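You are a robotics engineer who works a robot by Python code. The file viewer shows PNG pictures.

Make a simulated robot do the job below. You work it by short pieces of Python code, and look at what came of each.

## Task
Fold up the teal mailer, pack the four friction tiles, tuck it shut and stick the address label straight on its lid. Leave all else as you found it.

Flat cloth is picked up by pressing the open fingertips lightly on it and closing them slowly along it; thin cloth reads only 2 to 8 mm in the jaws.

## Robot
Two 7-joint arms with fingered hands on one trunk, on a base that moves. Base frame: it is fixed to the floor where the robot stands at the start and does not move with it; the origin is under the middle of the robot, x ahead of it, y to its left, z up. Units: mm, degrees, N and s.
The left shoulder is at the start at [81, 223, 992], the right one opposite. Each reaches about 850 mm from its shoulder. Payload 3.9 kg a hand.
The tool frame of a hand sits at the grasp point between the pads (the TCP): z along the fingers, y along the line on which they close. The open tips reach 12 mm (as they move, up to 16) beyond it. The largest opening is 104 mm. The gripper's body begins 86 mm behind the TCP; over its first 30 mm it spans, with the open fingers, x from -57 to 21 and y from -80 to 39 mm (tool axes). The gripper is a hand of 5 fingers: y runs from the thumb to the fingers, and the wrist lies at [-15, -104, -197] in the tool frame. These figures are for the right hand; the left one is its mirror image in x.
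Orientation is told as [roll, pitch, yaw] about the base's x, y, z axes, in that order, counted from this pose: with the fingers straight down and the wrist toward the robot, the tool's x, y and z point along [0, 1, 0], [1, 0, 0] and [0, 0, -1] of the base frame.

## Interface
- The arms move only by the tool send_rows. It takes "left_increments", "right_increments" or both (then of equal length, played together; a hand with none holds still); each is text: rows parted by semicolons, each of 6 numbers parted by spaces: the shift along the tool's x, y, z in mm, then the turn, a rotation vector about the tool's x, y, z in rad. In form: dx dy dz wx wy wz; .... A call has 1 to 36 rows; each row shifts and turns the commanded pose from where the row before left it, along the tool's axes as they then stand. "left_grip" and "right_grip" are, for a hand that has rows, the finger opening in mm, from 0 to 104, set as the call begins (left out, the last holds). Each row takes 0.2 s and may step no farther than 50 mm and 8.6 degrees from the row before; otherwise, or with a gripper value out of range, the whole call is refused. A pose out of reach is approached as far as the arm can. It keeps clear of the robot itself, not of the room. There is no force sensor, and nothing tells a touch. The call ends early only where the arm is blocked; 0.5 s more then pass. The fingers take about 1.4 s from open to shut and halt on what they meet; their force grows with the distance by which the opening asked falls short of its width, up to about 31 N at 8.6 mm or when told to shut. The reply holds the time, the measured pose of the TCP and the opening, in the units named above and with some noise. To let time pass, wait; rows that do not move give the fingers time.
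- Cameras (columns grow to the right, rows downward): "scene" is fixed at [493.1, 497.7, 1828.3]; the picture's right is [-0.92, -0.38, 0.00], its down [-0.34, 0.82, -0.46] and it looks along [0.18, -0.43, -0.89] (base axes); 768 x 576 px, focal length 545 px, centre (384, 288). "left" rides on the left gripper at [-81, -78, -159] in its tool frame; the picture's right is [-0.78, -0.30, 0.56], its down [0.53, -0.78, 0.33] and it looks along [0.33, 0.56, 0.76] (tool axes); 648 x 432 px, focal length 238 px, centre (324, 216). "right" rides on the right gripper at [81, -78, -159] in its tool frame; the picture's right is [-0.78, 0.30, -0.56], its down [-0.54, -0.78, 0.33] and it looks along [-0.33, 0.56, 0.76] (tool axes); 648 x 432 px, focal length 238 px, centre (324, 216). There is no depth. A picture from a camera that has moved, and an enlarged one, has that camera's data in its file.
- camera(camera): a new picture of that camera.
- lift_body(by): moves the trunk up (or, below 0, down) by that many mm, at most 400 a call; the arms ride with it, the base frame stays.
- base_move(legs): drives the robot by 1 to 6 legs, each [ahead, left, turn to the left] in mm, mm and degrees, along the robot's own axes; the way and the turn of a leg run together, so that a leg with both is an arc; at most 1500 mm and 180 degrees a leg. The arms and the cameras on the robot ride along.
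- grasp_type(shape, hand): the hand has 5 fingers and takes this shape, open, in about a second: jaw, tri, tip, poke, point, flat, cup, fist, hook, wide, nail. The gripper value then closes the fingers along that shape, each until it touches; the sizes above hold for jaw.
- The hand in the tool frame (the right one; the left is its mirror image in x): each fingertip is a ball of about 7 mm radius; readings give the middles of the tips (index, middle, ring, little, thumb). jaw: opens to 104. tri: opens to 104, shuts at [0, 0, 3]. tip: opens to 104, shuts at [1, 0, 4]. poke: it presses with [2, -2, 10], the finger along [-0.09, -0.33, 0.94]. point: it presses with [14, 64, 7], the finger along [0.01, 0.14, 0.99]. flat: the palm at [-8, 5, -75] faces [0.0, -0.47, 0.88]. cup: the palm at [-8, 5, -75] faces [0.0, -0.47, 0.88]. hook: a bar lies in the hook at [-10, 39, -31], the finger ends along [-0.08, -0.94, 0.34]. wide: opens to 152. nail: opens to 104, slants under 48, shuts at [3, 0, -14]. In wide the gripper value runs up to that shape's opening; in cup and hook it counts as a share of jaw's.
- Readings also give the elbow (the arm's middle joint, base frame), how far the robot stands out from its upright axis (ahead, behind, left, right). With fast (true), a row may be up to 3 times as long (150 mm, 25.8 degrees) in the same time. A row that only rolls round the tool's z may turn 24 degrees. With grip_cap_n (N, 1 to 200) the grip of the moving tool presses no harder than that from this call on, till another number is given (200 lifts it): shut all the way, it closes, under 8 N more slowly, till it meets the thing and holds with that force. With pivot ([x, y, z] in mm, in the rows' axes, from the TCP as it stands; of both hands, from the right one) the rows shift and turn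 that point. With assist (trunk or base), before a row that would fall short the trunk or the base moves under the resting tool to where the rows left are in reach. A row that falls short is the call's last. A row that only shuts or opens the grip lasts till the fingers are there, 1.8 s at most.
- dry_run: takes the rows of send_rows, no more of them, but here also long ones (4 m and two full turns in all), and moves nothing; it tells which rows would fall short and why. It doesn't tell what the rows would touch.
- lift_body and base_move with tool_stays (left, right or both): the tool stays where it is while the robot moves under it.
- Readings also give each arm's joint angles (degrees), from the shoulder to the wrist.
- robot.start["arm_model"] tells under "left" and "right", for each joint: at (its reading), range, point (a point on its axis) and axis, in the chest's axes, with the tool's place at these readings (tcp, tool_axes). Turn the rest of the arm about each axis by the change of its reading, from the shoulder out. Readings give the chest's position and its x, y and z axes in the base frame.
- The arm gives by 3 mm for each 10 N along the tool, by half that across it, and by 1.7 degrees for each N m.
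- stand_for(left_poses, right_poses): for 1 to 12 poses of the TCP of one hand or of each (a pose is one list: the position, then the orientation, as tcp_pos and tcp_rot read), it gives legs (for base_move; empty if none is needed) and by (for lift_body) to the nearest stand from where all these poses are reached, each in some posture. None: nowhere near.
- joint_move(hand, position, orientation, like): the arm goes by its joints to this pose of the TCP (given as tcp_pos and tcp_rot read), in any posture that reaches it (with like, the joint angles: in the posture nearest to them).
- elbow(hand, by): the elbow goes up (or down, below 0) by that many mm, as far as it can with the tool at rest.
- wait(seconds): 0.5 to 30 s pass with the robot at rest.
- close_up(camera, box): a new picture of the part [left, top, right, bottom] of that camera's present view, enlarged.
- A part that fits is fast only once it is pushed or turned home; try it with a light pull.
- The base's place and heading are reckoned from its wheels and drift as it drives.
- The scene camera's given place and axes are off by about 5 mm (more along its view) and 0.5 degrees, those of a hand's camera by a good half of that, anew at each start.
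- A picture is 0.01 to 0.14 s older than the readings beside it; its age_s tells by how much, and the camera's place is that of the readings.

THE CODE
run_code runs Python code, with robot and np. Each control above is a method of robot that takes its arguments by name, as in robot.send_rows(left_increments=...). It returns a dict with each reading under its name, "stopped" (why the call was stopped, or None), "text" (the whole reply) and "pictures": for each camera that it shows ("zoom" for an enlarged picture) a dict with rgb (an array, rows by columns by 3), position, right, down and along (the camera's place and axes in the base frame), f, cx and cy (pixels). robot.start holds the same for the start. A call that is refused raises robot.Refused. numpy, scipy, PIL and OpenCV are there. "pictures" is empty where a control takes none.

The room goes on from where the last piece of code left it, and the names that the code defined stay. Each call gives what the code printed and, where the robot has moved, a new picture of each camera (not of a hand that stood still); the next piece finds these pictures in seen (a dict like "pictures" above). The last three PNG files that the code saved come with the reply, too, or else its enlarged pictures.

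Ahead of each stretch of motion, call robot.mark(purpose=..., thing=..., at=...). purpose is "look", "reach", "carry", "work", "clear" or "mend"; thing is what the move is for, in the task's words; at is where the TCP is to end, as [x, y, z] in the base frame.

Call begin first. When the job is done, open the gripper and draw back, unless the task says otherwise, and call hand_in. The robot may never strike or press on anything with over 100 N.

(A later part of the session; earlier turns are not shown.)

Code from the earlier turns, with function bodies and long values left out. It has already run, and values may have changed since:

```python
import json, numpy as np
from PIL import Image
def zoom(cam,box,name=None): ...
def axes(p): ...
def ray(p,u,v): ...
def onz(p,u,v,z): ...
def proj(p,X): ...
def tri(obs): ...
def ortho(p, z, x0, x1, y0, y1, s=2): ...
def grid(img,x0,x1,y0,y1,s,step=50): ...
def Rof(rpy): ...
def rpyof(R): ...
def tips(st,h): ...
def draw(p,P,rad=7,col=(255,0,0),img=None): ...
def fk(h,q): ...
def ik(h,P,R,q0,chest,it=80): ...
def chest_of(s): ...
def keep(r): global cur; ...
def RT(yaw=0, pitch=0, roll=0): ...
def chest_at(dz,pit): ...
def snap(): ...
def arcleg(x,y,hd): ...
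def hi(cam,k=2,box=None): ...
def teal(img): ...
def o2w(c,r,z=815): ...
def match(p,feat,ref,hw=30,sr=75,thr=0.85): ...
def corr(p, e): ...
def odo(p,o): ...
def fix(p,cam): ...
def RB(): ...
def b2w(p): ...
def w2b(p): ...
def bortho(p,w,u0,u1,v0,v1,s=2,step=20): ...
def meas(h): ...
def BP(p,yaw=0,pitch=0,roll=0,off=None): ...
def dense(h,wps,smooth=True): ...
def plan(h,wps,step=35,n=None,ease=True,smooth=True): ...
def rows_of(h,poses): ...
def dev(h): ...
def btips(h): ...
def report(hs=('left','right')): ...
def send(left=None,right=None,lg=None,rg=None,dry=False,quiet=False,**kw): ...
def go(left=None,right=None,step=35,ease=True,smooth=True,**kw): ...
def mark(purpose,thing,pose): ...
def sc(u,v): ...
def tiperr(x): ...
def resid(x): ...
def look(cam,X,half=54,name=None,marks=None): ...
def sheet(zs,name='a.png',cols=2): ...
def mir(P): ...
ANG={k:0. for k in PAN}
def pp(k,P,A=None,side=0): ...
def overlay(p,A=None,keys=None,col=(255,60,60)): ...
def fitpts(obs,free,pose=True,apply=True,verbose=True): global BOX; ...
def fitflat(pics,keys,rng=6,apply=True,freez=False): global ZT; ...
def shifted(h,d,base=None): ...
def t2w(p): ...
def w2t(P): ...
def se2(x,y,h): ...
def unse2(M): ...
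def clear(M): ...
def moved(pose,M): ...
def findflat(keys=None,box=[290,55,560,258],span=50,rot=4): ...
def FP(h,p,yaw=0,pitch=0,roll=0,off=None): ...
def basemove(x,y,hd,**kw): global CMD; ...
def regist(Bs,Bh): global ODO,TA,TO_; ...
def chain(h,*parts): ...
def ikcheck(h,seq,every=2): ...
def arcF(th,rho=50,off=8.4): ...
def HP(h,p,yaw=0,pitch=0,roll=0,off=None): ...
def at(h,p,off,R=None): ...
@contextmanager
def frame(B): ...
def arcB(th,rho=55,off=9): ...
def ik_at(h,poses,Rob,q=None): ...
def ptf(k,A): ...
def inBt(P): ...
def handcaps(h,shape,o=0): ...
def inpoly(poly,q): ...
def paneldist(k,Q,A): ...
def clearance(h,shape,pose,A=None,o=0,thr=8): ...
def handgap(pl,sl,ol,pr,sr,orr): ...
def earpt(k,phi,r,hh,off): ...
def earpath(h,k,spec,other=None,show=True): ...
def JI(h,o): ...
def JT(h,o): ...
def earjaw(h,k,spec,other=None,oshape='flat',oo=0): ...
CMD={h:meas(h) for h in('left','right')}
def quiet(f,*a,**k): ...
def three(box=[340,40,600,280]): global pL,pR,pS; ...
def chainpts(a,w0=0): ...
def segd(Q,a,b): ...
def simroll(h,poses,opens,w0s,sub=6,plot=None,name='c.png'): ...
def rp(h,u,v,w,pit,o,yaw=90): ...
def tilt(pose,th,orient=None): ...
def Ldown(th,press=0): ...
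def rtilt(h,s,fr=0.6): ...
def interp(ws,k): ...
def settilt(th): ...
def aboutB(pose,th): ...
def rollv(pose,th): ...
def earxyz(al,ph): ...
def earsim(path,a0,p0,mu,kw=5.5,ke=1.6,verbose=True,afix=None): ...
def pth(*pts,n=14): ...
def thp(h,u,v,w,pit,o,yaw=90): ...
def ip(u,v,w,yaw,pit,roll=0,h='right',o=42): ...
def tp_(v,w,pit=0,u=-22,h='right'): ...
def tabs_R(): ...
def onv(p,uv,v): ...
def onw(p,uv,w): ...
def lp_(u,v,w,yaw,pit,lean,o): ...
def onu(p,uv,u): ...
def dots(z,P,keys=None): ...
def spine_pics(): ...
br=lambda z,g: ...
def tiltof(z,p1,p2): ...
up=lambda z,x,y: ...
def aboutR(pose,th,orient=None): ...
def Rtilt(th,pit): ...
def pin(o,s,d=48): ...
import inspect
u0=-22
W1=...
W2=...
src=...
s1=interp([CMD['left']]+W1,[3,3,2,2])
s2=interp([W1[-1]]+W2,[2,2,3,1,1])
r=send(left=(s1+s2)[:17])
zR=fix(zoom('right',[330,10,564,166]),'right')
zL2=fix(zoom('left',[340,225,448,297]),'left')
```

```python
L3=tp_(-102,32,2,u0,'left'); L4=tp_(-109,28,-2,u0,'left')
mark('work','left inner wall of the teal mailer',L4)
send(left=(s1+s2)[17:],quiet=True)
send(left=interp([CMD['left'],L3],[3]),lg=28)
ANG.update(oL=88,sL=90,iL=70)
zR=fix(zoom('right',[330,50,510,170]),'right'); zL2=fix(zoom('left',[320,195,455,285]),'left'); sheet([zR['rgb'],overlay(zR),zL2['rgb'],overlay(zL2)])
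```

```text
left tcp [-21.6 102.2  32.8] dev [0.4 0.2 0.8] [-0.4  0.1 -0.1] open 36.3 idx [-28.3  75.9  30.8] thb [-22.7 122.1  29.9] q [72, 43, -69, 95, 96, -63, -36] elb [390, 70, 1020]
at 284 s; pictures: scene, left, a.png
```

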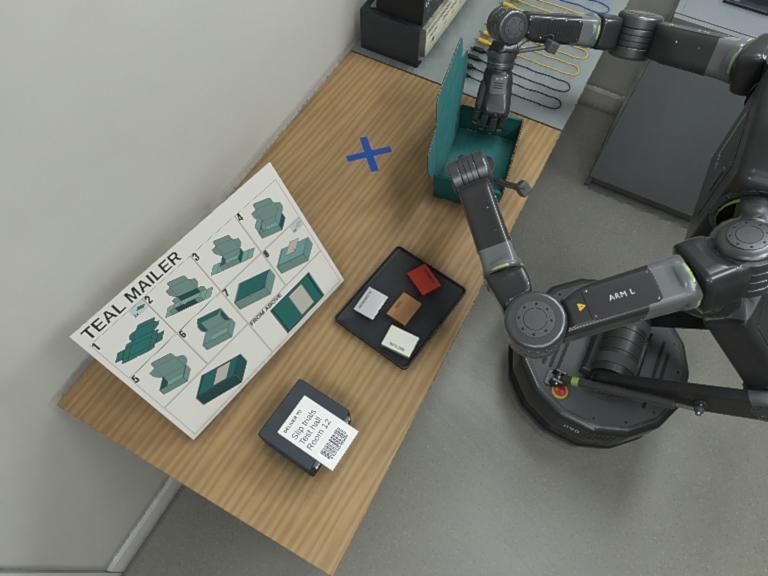

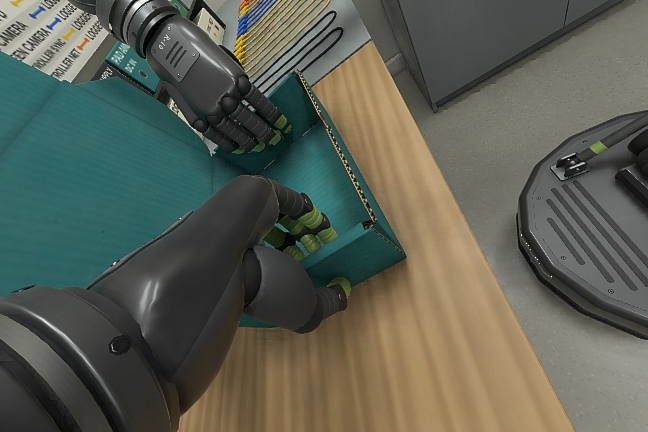

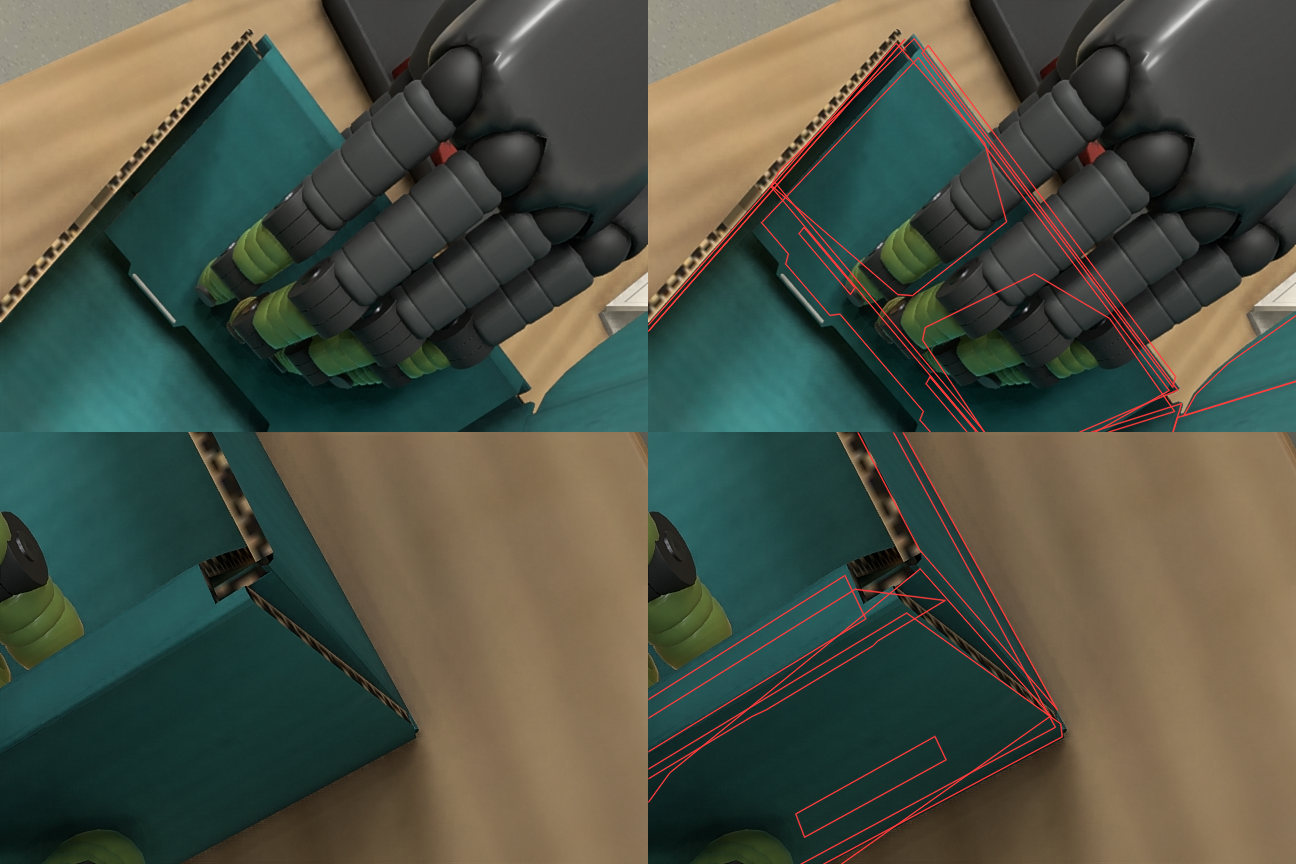

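```python
r=send(left=interp([CMD['left'],L4],[7])+[L4]*6,lg=0)
print(btips('left'))
ANG.update(oL=90,sL=75,iL=105,eFL=90,eBL=90)
zR=fix(zoom('right',[330,50,510,170]),'right'); zL2=fix(zoom('left',[320,195,455,285]),'left'); sheet([zR['rgb'],overlay(zR),zL2['rgb'],overlay(zL2)])
```

```text
left tcp [-19.9 110.4  30.9] dev [2.1 1.4 2.9] [-0.3  0.1 -0. ] open 12.4 idx [-26.   98.9  27.6] thb [-20.5 117.   30.2] q [73, 42, -70, 95, 93, -66, -34] elb [396, 68, 1026]
[[-26.   98.9  27.6]
 [ -8.9  98.1  29.1]
 [  8.6  98.2  31.3]
 [ 21.8  96.9  42.7]
 [-20.5 117.   30.2]]
at 288 s; pictures: scene, left, a.png
```

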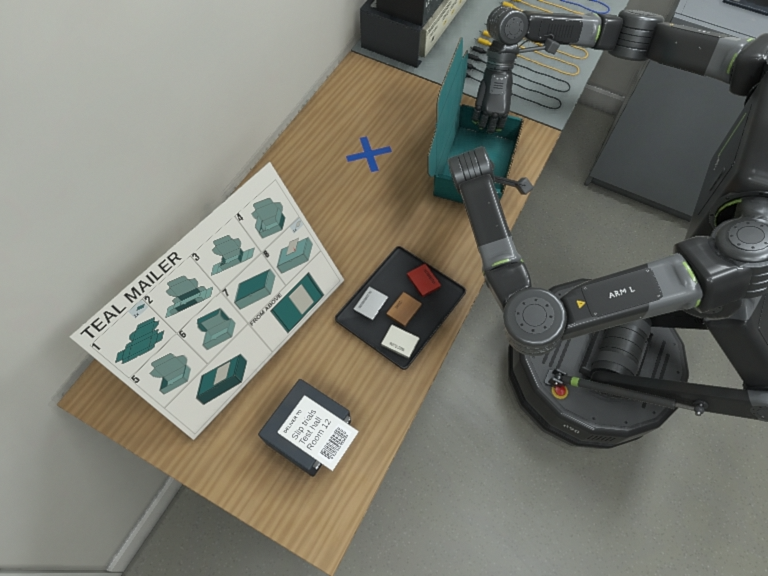

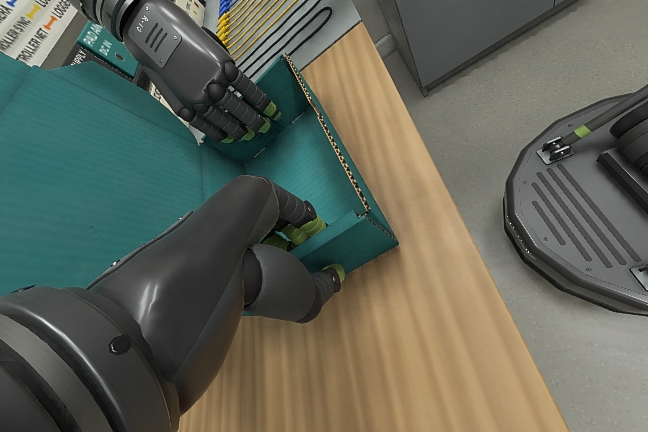

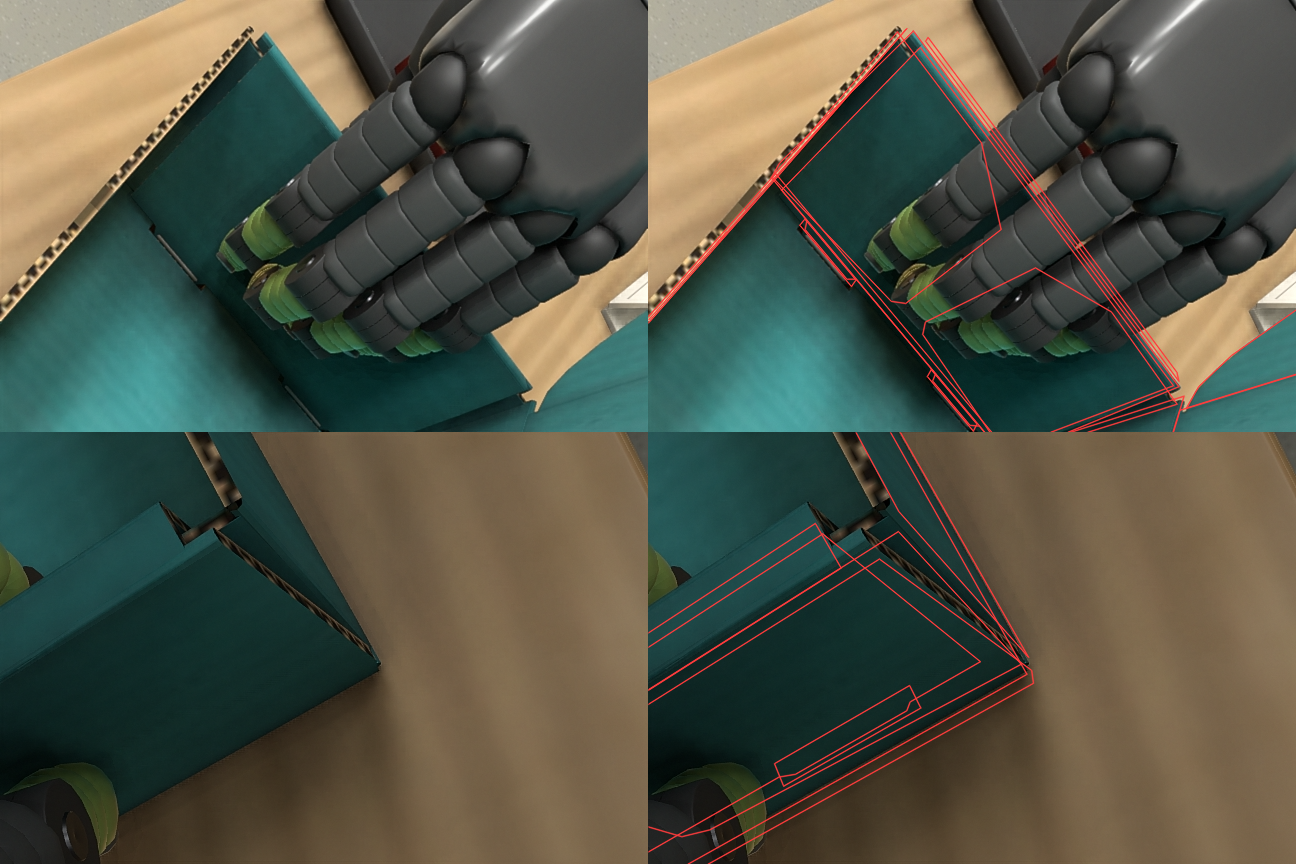

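```python
def tabs():
    zs=[]
    for cam,v in(('right',106),('left',-106)):
        for u in(-38,38):
            z=look(cam,b2w([u,v,3]),half=18); zs.append(br(z,2.0))
    sheet(zs)
tabs()
```

```text
at 288 s; pictures: a.png
```

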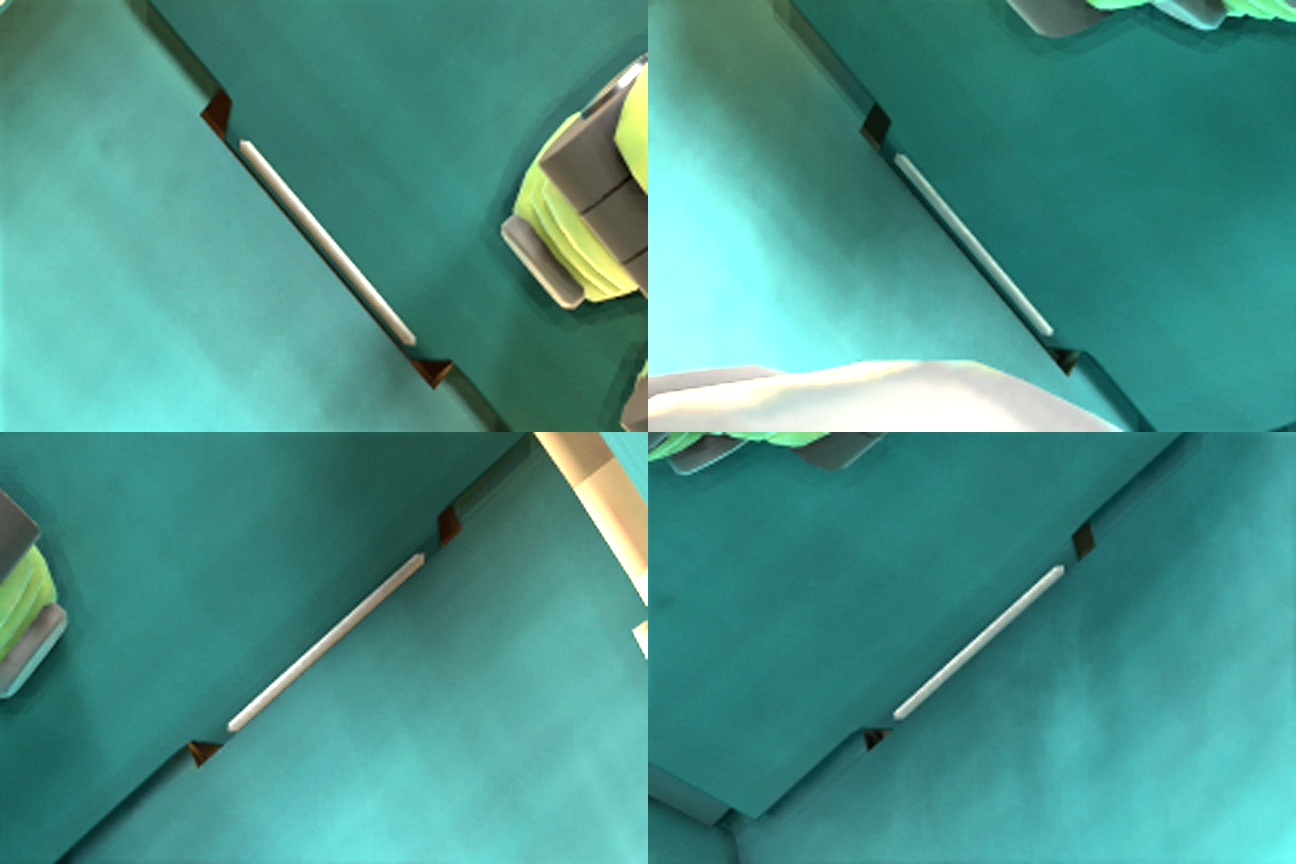

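```python
L5=tp_(-109,22,-11,u0+1,'left')
mark('work','left inner wall of the teal mailer',L5)
r=send(left=interp([CMD['left'],L5],[5]))
print(btips('left'))
tabs()
```

```text
left tcp [-21.8 110.2  29.9] dev [-0.8  1.2  7.9] [-0.7  0.1 -0.2] open 12.0 idx [-26.3  99.2  26.1] thb [-22.3 117.8  29.8] q [77, 38, -74, 94, 89, -72, -29] elb [413, 46, 1037]
[[-26.3  99.2  26.1]
 [-12.   99.8  26.8]
 [  5.3  98.7  29.2]
 [ 19.9  94.8  39.6]
 [-22.3 117.8  29.8]]
at 289 s; pictures: scene, left, a.png
```

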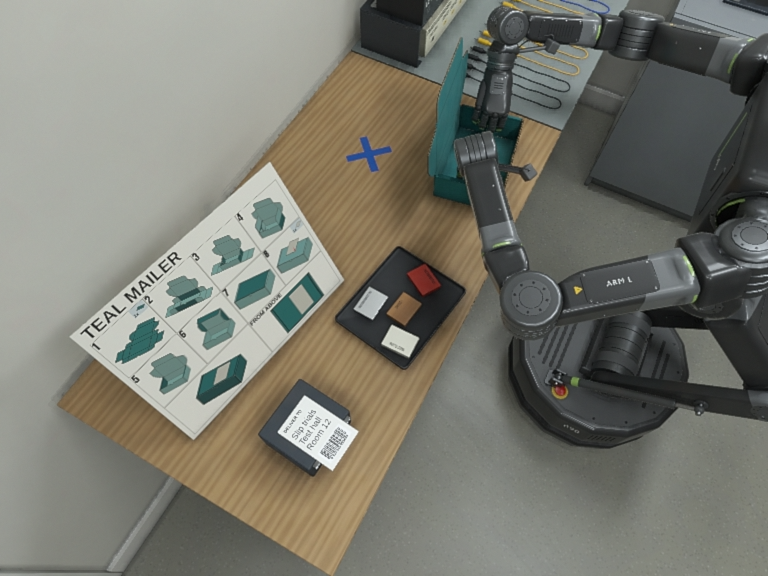

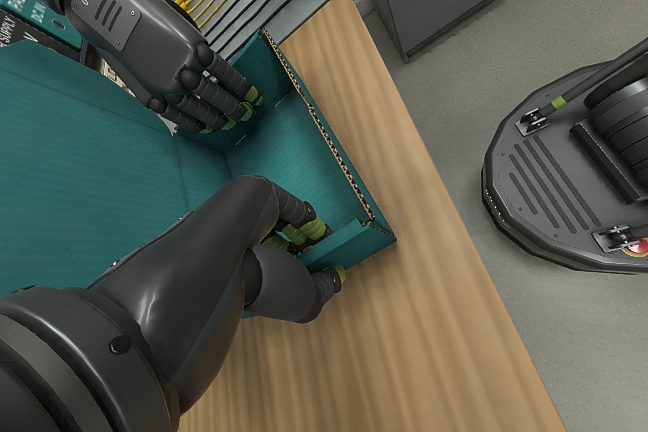

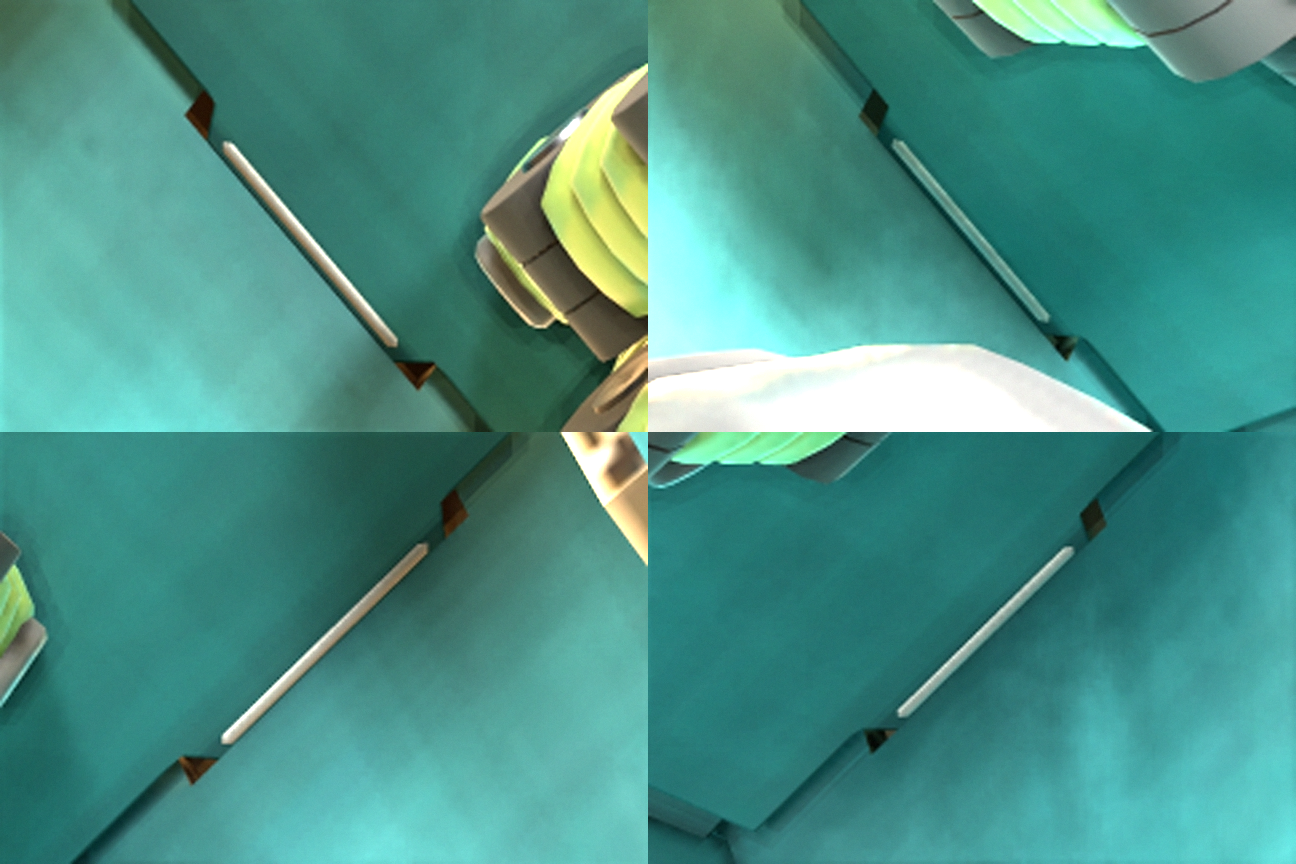

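```python
def tabz(cam,v):
    return [look(cam,b2w([u,v,3]),half=18) for u in(-38,38)]
T0=tabz('left',-106)
def top(h,w,u=-3,v=112.7,pit=20): return HP(h,[u,-v if h=='right' else v,w],90,pit)
sR=interp([CMD['right'],HP('right',[-12,-108.5,40],97,-5),HP('right',[-7,-110,64],93,5),top('right',87)],[2,2,3])
A=dict(ANG)
for p in sR: print(w2b(p[0]).round(),clearance('right','jaw',p,A,20,5))
mark('reach','top of the right side wall',top('right',87))
send(right=sR,rg=20)
T1=tabz('left',-106)
sheet([br(z,2) for z in T0+T1])
three([330,20,610,300]); sheet([br(z,2) for z in T0+T1],name='c.png')
```

```text
[ -12. -108.   33.] ['oR:thb 4']
[ -12. -108.   40.] ['oR:thb 4']
[ -10. -109.   52.] ['oR:thb 5']
[  -7. -110.   64.] ['iR:idx 5']
[  -5. -111.   73.] ['iR:idx 4']
[  -4. -112.   81.] []
[  -3. -113.   87.] []
right tcp [  -5.6 -115.8   86.4] dev [-2.6 -3.1 -0.6] [-0.1 -0.1  0.1] open 22.1 idx [-11.5 -98.4  87.9] thb [  -5.5 -131.8   77.1] q [68, 29, -47, 66, 110, -87, -71] elb [341, -729, 995]
at 291 s; pictures: scene, right, a.png, b.png, c.png
```

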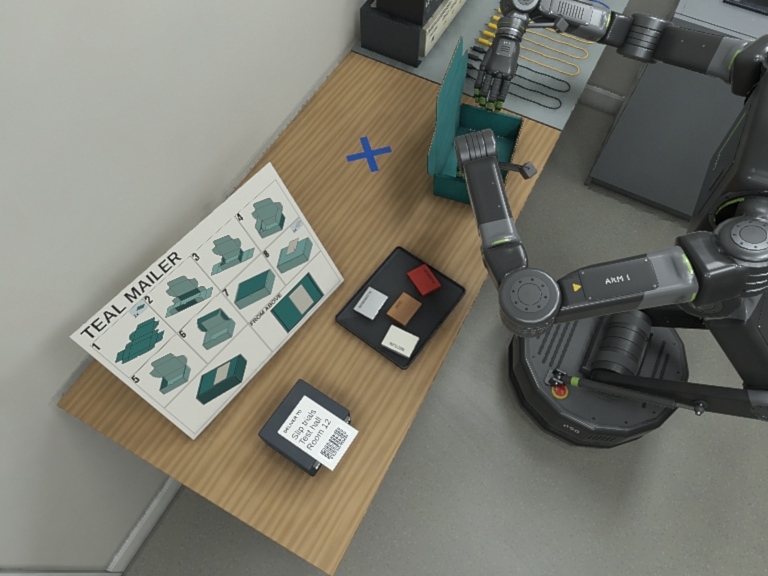

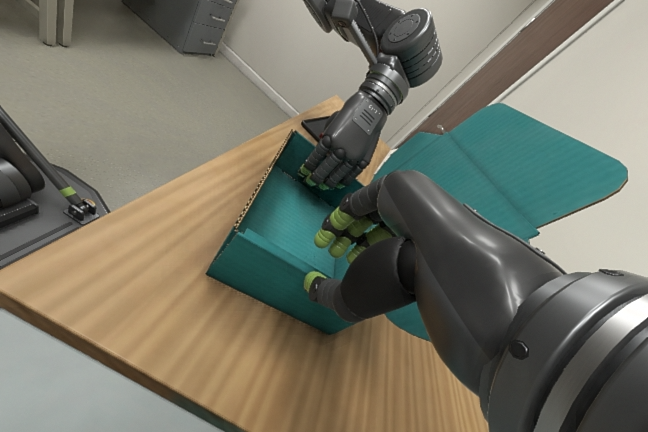

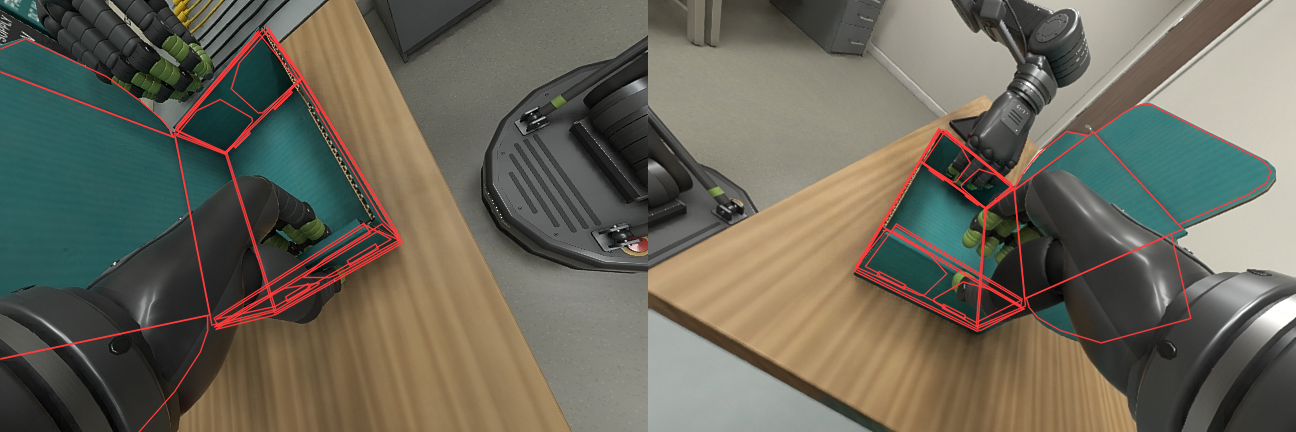

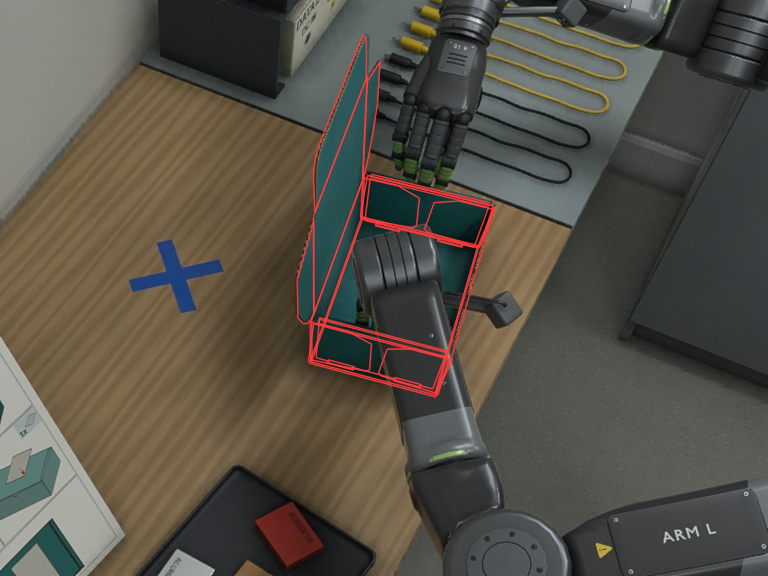

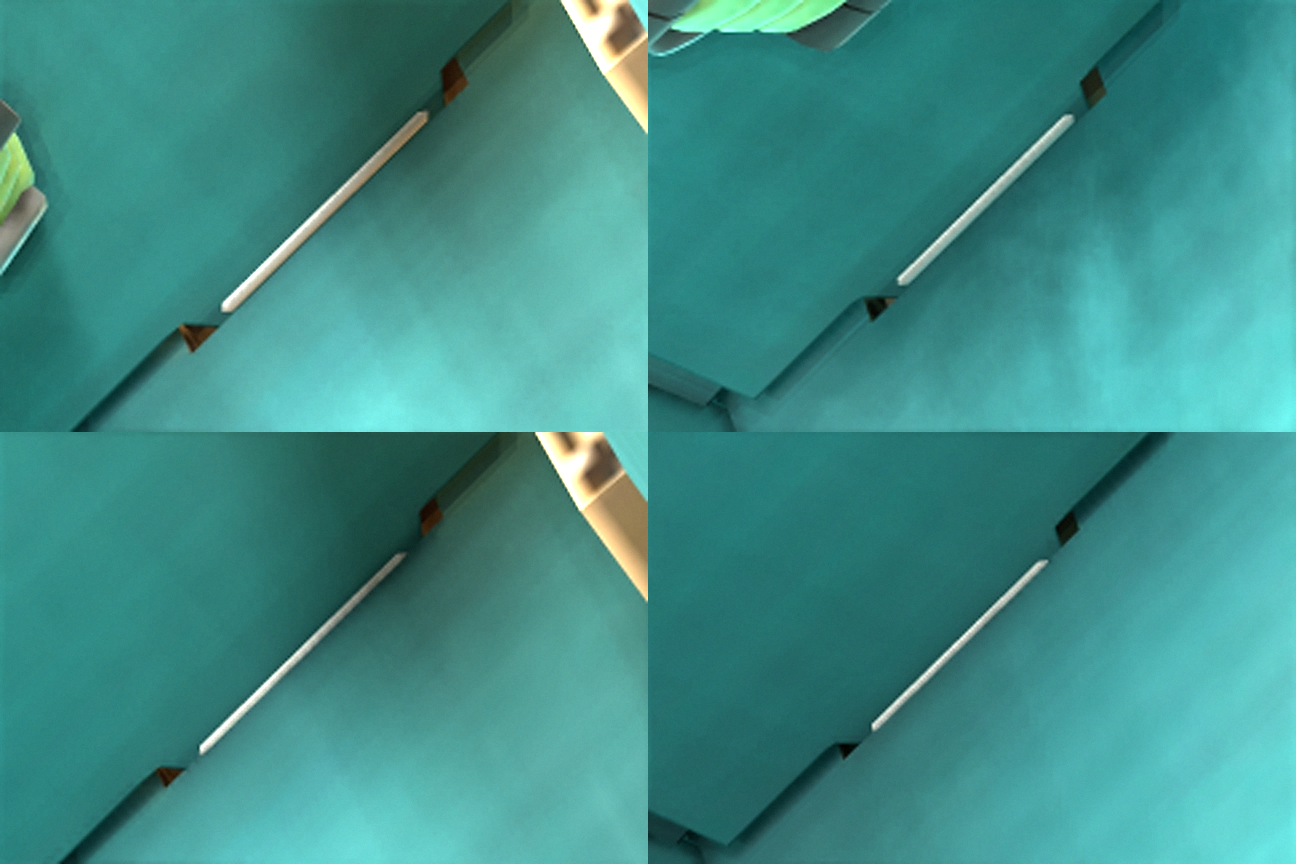

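```python
zR2=fix(zoom('right',[195,205,357,313]),'right'); zS2=fix(zoom('scene',[450,95,530,155]),'scene'); zL=fix(zoom('left',[160,15,352,143]),'left'); zL3=fix(zoom('left',[310,195,418,267]),'left')
sheet([zR2['rgb'],overlay(zR2),zL['rgb'],zL3['rgb']]); Image.fromarray(zS2['rgb']).save('b.png')
print(zR2['position'], [ (k,v) for k,v in zR2.items() if k in('age_s',)])
r=robot.camera(camera='right'); print(r['text'][:600])
```

```text
[ 530.51781299 -623.06740739 1028.97136774] [('age_s', 0.023)]
taken
at 291 s; pictures: a.png, b.png
```

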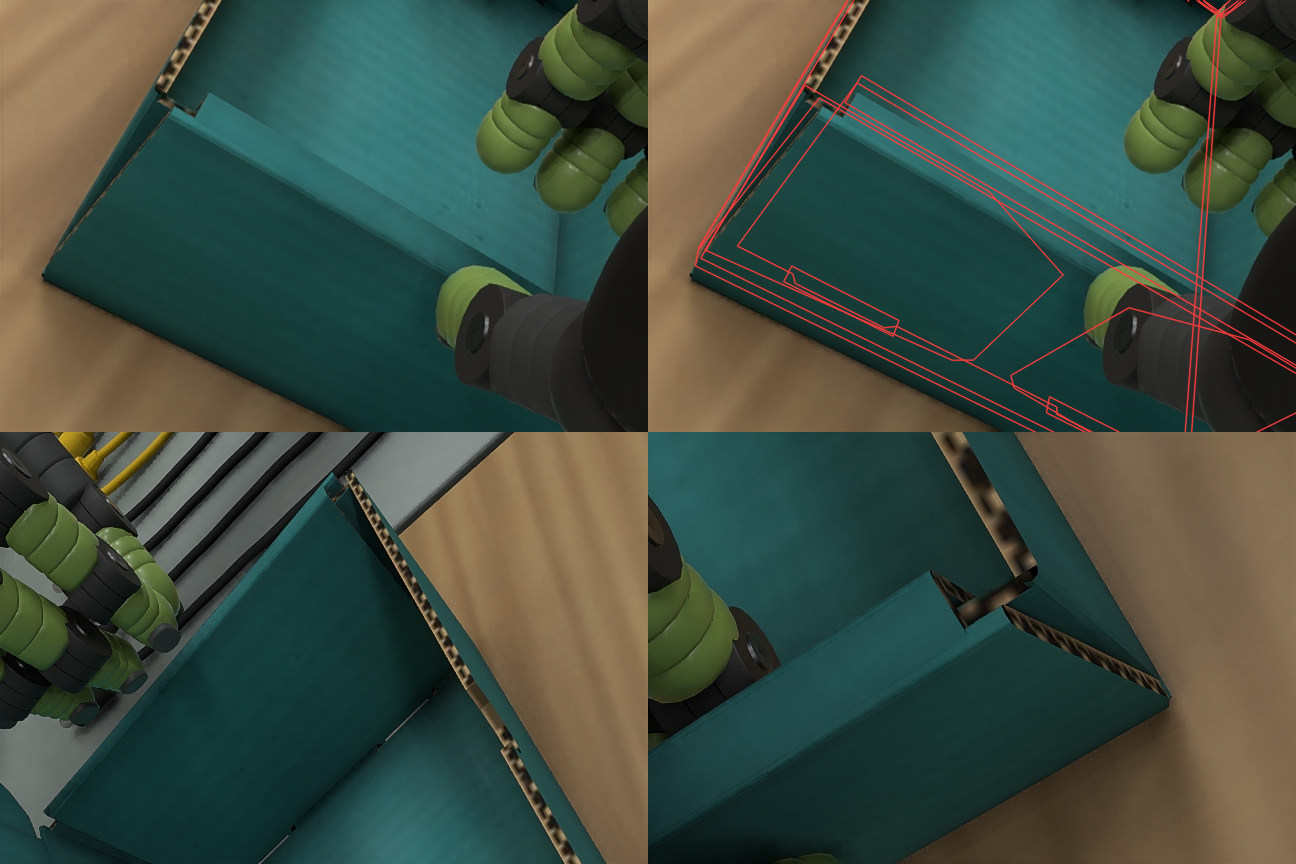

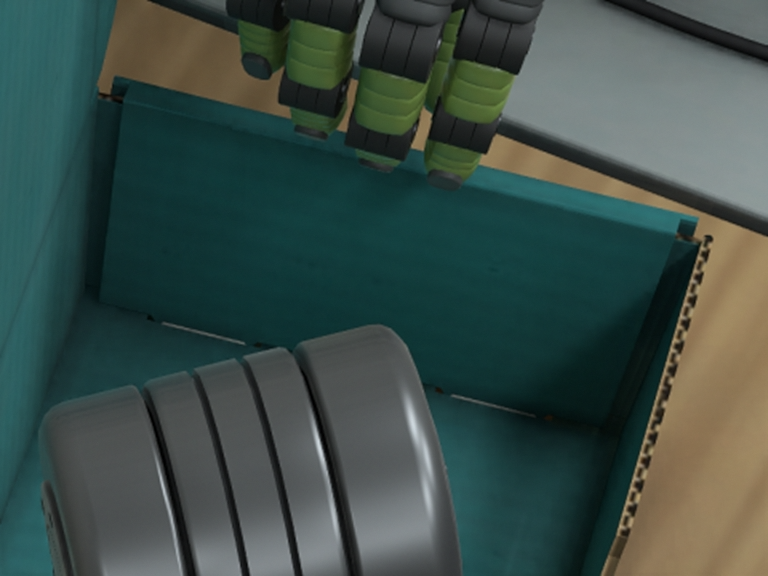

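```python
obs=[(zR2,(44,279),'oR',(-71.3,-113),-1),(zR2,(172,108),'oR',(-73,-180.3),-1),(zR2,(160,93),'F',(-138.3,-110),0),(zR2,(207,93),'sR',(-68.6,-186.8),-1),
(zS2,(697,218),'oR',(-73,-180.3),-1),(zS2,(116,77),'oR',(73,-180.3),-1),(zS2,(709,238),'F',(-138.3,-110),0),(zS2,(436,391),'base',(-24,-104.4),1),(zS2,(549,420),'base',(-52,-104.4),1),(zS2,(148,320),'base',(52,-104.4),1),
(zL3,(521,272),'oL',(-71.3,113),-1),(zL3,(357,178),'oL',(-73,180.3),-1),(zL3,(283,140),'sL',(-68.6,186.8),-1)]
fitpts(obs,['oR','sR','F','oL','sL'],apply=True)
ANG['iR']=270-ANG['oR']-ANG['sR']; ANG['iL']=270-ANG['oL']-ANG['sL']
report()
Rc=meas('right'); print('cam-implied tcp', w2b(zR2['position']-Rc[1]@np.array([81,-78,-159.])))
```

```text
{'oR': np.float64(90.5), 'sR': np.float64(97.0), 'F': np.float64(85.4), 'oL': np.float64(91.6), 'sL': np.float64(107.0)} box [ 605.  -380.     3.5] shift [ 2.5 -4.  -0.3] res [0.6, 0.9, 0.3, 1.1, 0.5, -0.2, 0.7, 0.6, 0.6, 0.8, -0.3, 0.4, 0.4, -0.1, 1.4, 0.5, 0.2, 0.1, 0.7, 0.1, -0.2, 0.5, 0.0, 0.2, 0.2, -0.3]
left tcp [-22.6 110.9  27.4] dev [ 1.1 -2.1  5.4] [-0.5 -0.1 -0.2] open 12.7 idx [-27.1 100.   23.5] thb [-23.2 118.6  27.3] q [77, 38, -74, 94, 89, -72, -29] elb [413, 45, 1040]
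right tcp [  -7.3 -111.7   86.4] dev [-2.6 -3.1 -0.6] [-0.1 -0.1  0.1] open 22.1 idx [-13.4 -94.3  87.9] thb [  -7.2 -127.8   77.1] q [68, 29, -47, 66, 110, -87, -71] elb [341, -729, 995]
cam-implied tcp [  -8.70990228 -110.12240232   85.1483182 ]
at 291 s; pictures: none, as the robot has not moved
```

```python
Ra=shifted('right',[4,-1,-2]); Rb=shifted('right',[4,-1,-19])
mark('work','top of the right side wall',Rb)
send(right=interp([CMD['right'],Ra,Rb],[2,4]),rg=0)
print(btips('right'))
T2=tabz('left',-106); sheet([br(z,2) for z in T1+T2],name='c.png')
zR2=fix(zoom('right',[220,195,382,303]),'right'); zL=fix(zoom('left',[160,15,352,143]),'left'); sheet([zR2,zL])
```

```text
right tcp [  -3.3 -110.9   77.8] dev [-2.5 -1.3  9.8] [ 0.3 -0.6  0.1] open 0.0 idx [  -8.9 -104.1   75.5] thb [  -3.1 -115.6   73.9] q [68, 28, -47, 64, 110, -86, -73] elb [345, -725, 994]
[[  -8.9 -104.1   75.5]
 [   7.8 -103.8   77.5]
 [  25.  -108.9   78.5]
 [  39.6 -111.2   91.6]
 [  -3.1 -115.6   73.9]]
at 293 s; pictures: scene, right, c.png, a.png
```

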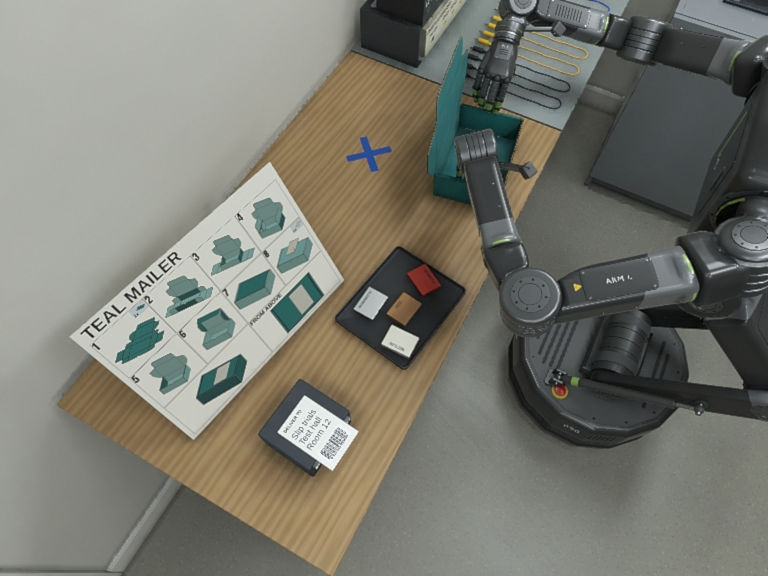

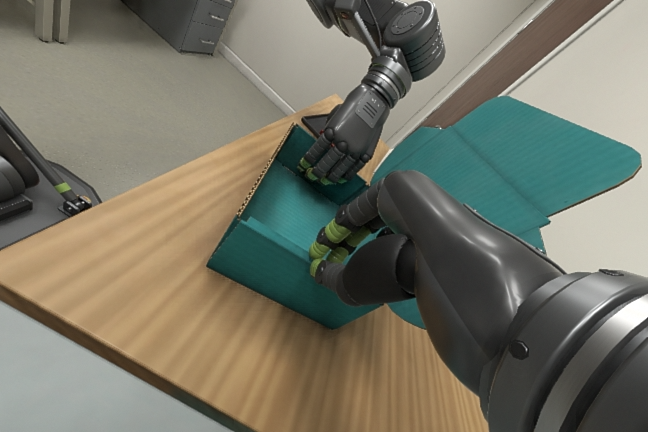

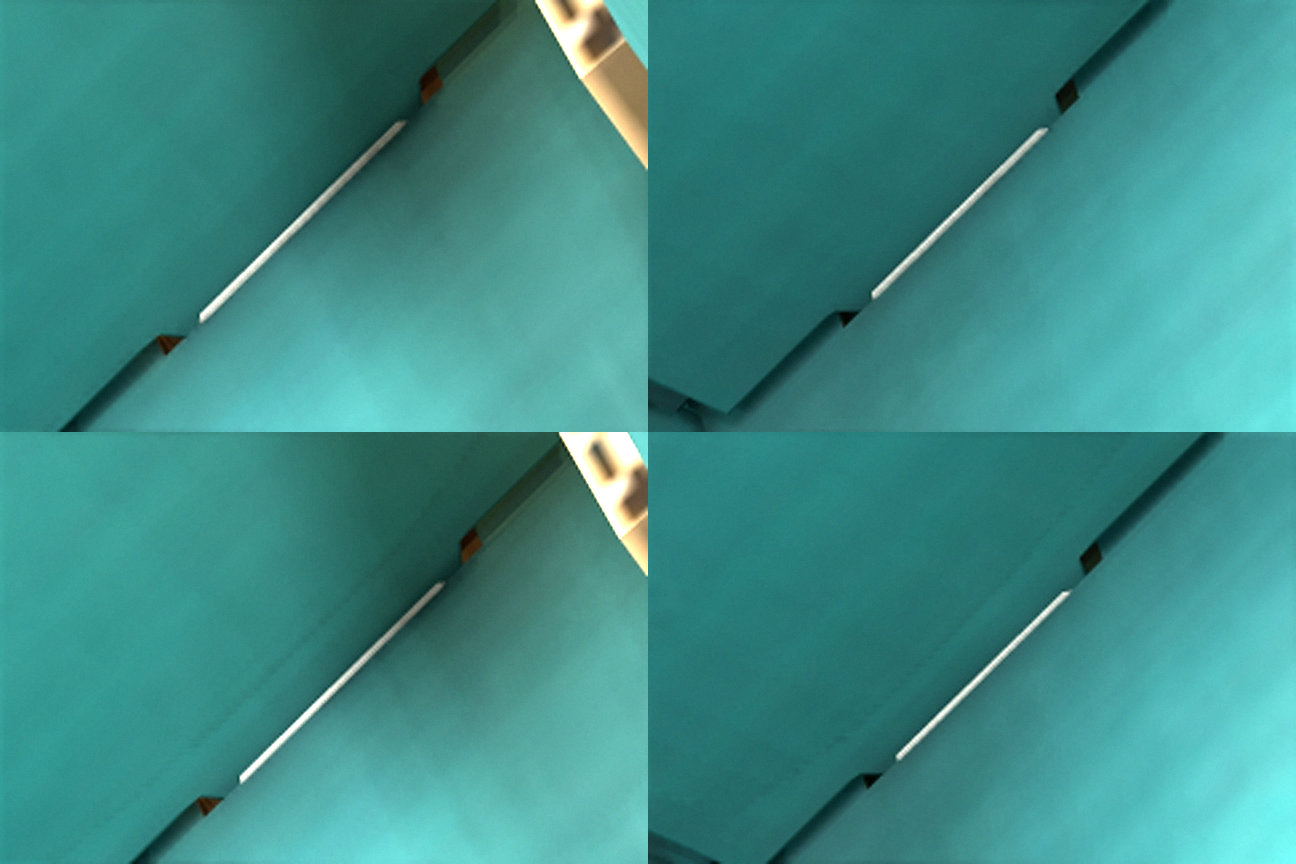

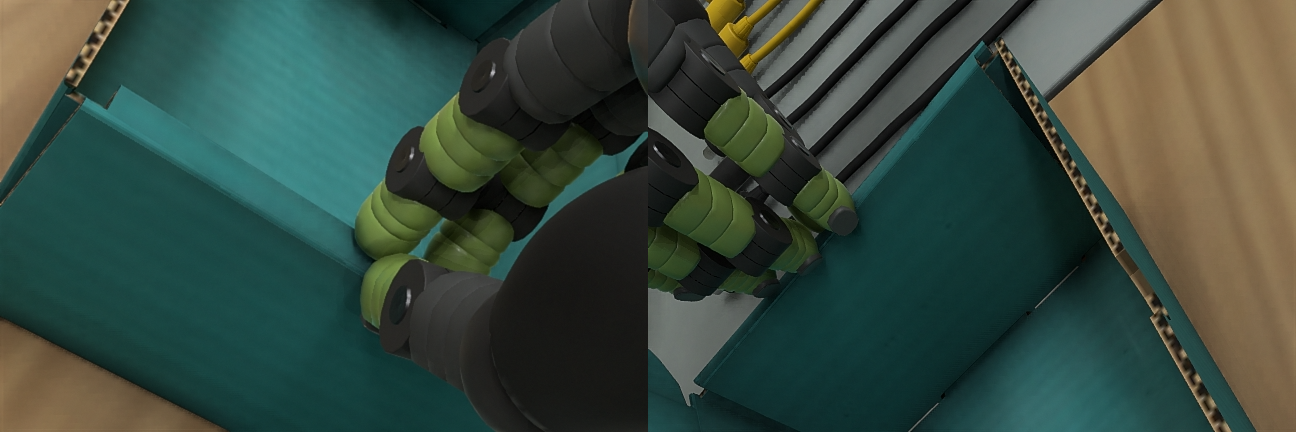

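```python
Rc=shifted('right',[0,-1,-7])
send(right=interp([CMD['right'],Rc],[3]))
print(btips('right'))
T3=tabz('left',-106); sheet([br(z,2) for z in T2+T3],name='c.png')
zR2=fix(zoom('right',[220,195,382,303]),'right'); zL=fix(zoom('left',[160,15,352,143]),'left'); sheet([zR2,zL])
```

```text
right tcp [  -3.2 -110.9   77.6] dev [-2.4 -0.3 16.6] [ 0.6 -1.2  0.2] open 0.0 idx [  -8.8 -104.1   75.3] thb [  -3.  -115.1   74. ] q [67, 28, -46, 63, 110, -86, -74] elb [343, -723, 993]
[[  -8.8 -104.1   75.3]
 [   7.9 -103.8   77.5]
 [  24.6 -109.8   78.4]
 [  39.9 -113.9   89.6]
 [  -3.  -115.1   74. ]]
at 294 s; pictures: scene, c.png, a.png
```

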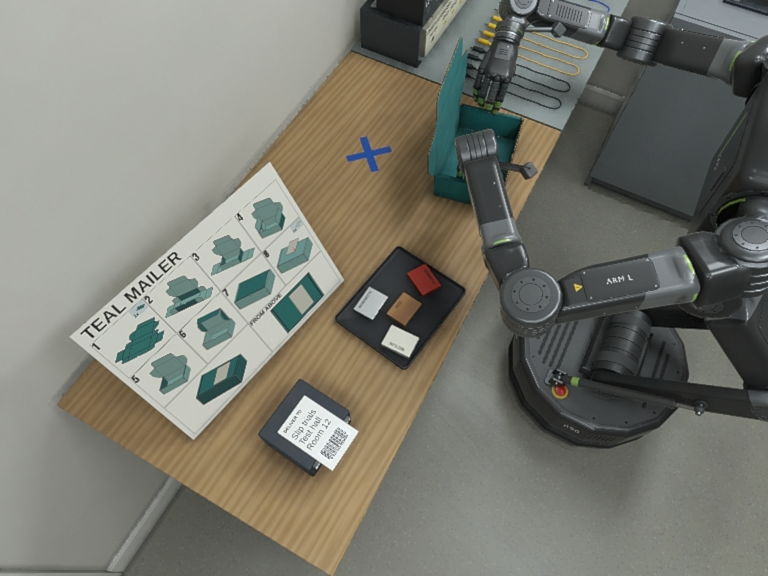

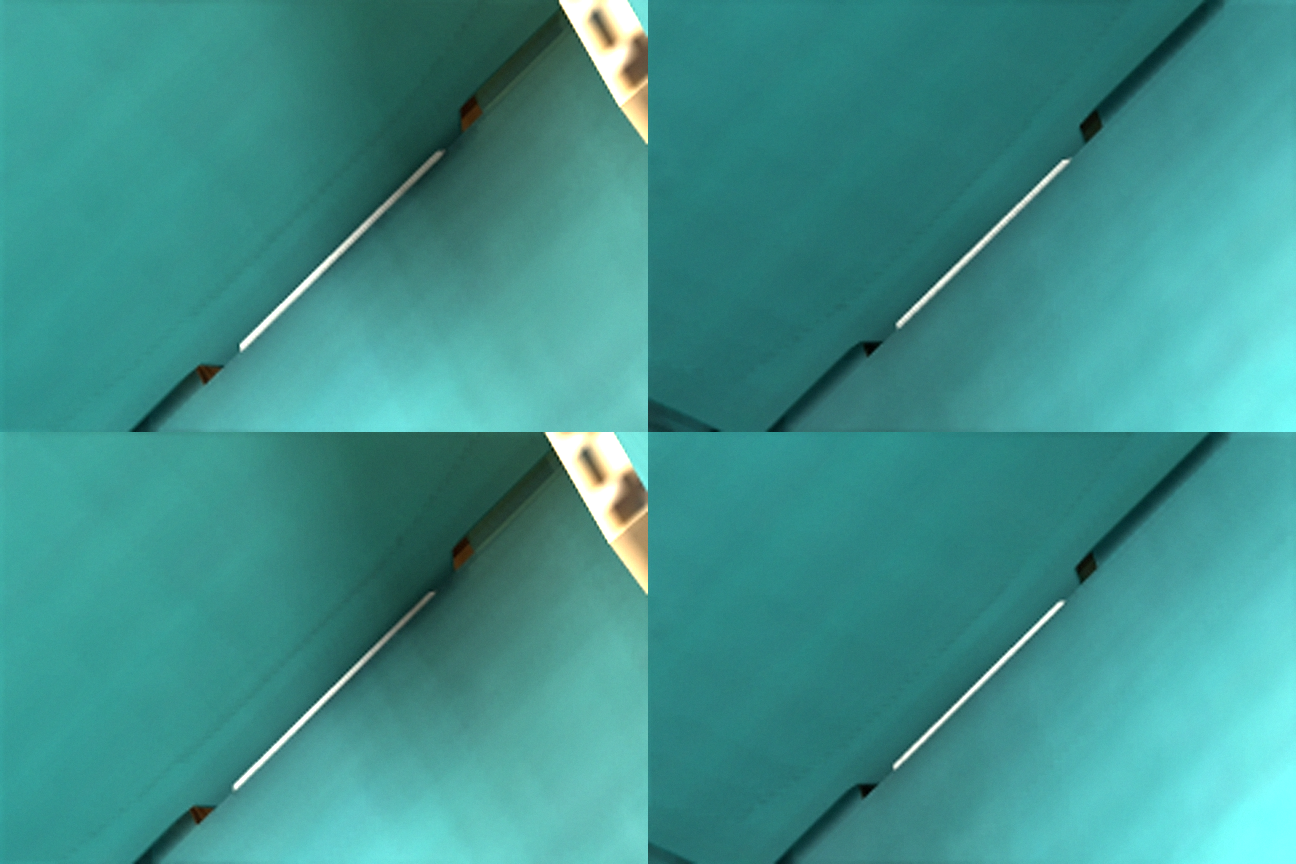

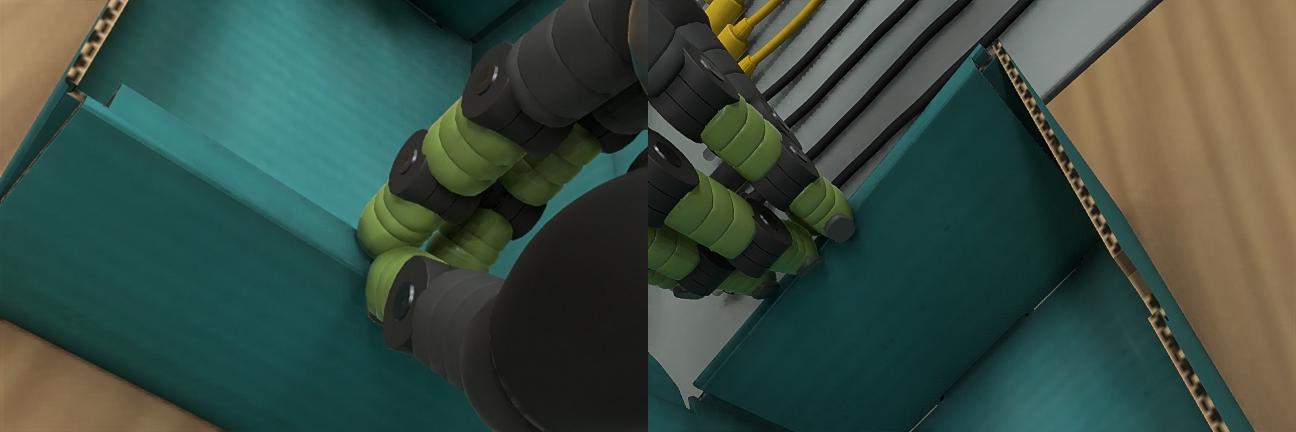

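```python
report()
sL=interp([CMD['left'],HP('left',[-20,110,38],90,-6),HP('left',[-12,110.5,64],90,4),top('left',86)],[2,2,3])
Re=shifted('right',[0,0,10])
sR=interp([CMD['right'],Re],[3])
TL0=tabz('right',106)
mark('reach','top of the left side wall',top('left',86))
send(left=sL,right=sR,lg=20)
TL1=tabz('right',106)
three([330,20,610,300]); sheet([br(z,2) for z in TL0+TL1],name='c.png')
```

```text
left tcp [-23.  110.7  27.5] dev [ 0.7 -2.3  5.5] [-0.7 -0.2 -0.2] open 11.5 idx [-30.  100.3  22.9] thb [-23.7 118.3  27.4] q [77, 38, -74, 93, 89, -72, -29] elb [414, 47, 1038]
right tcp [  -3.2 -110.9   77.6] dev [-2.4 -0.3 16.6] [ 0.6 -1.2  0.2] open 0.0 idx [  -8.8 -104.1   75.3] thb [  -3.  -115.1   74. ] q [67, 28, -46, 63, 110, -86, -74] elb [343, -723, 993]
left tcp [ -2.9 111.9  86.3] dev [ 0.1 -0.8  0.3] [-0.2  0.  -0.1] open 19.8 idx [-8.8 94.2 88.5] thb [ -3.3 127.4  77.3] q [66, 47, -58, 92, 112, -59, -51] elb [368, 94, 1011]
right tcp [  -1.8 -111.6   77.4] dev [-1.1 -1.   6.4] [ 0.3 -0.4  0.1] open 0.0 idx [  -8.8 -105.9   76.3] thb [  -1.7 -115.8   73.8] q [68, 28, -47, 63, 110, -87, -73] elb [344, -724, 992]
at 296 s; pictures: scene, left, a.png, b.png, c.png
```

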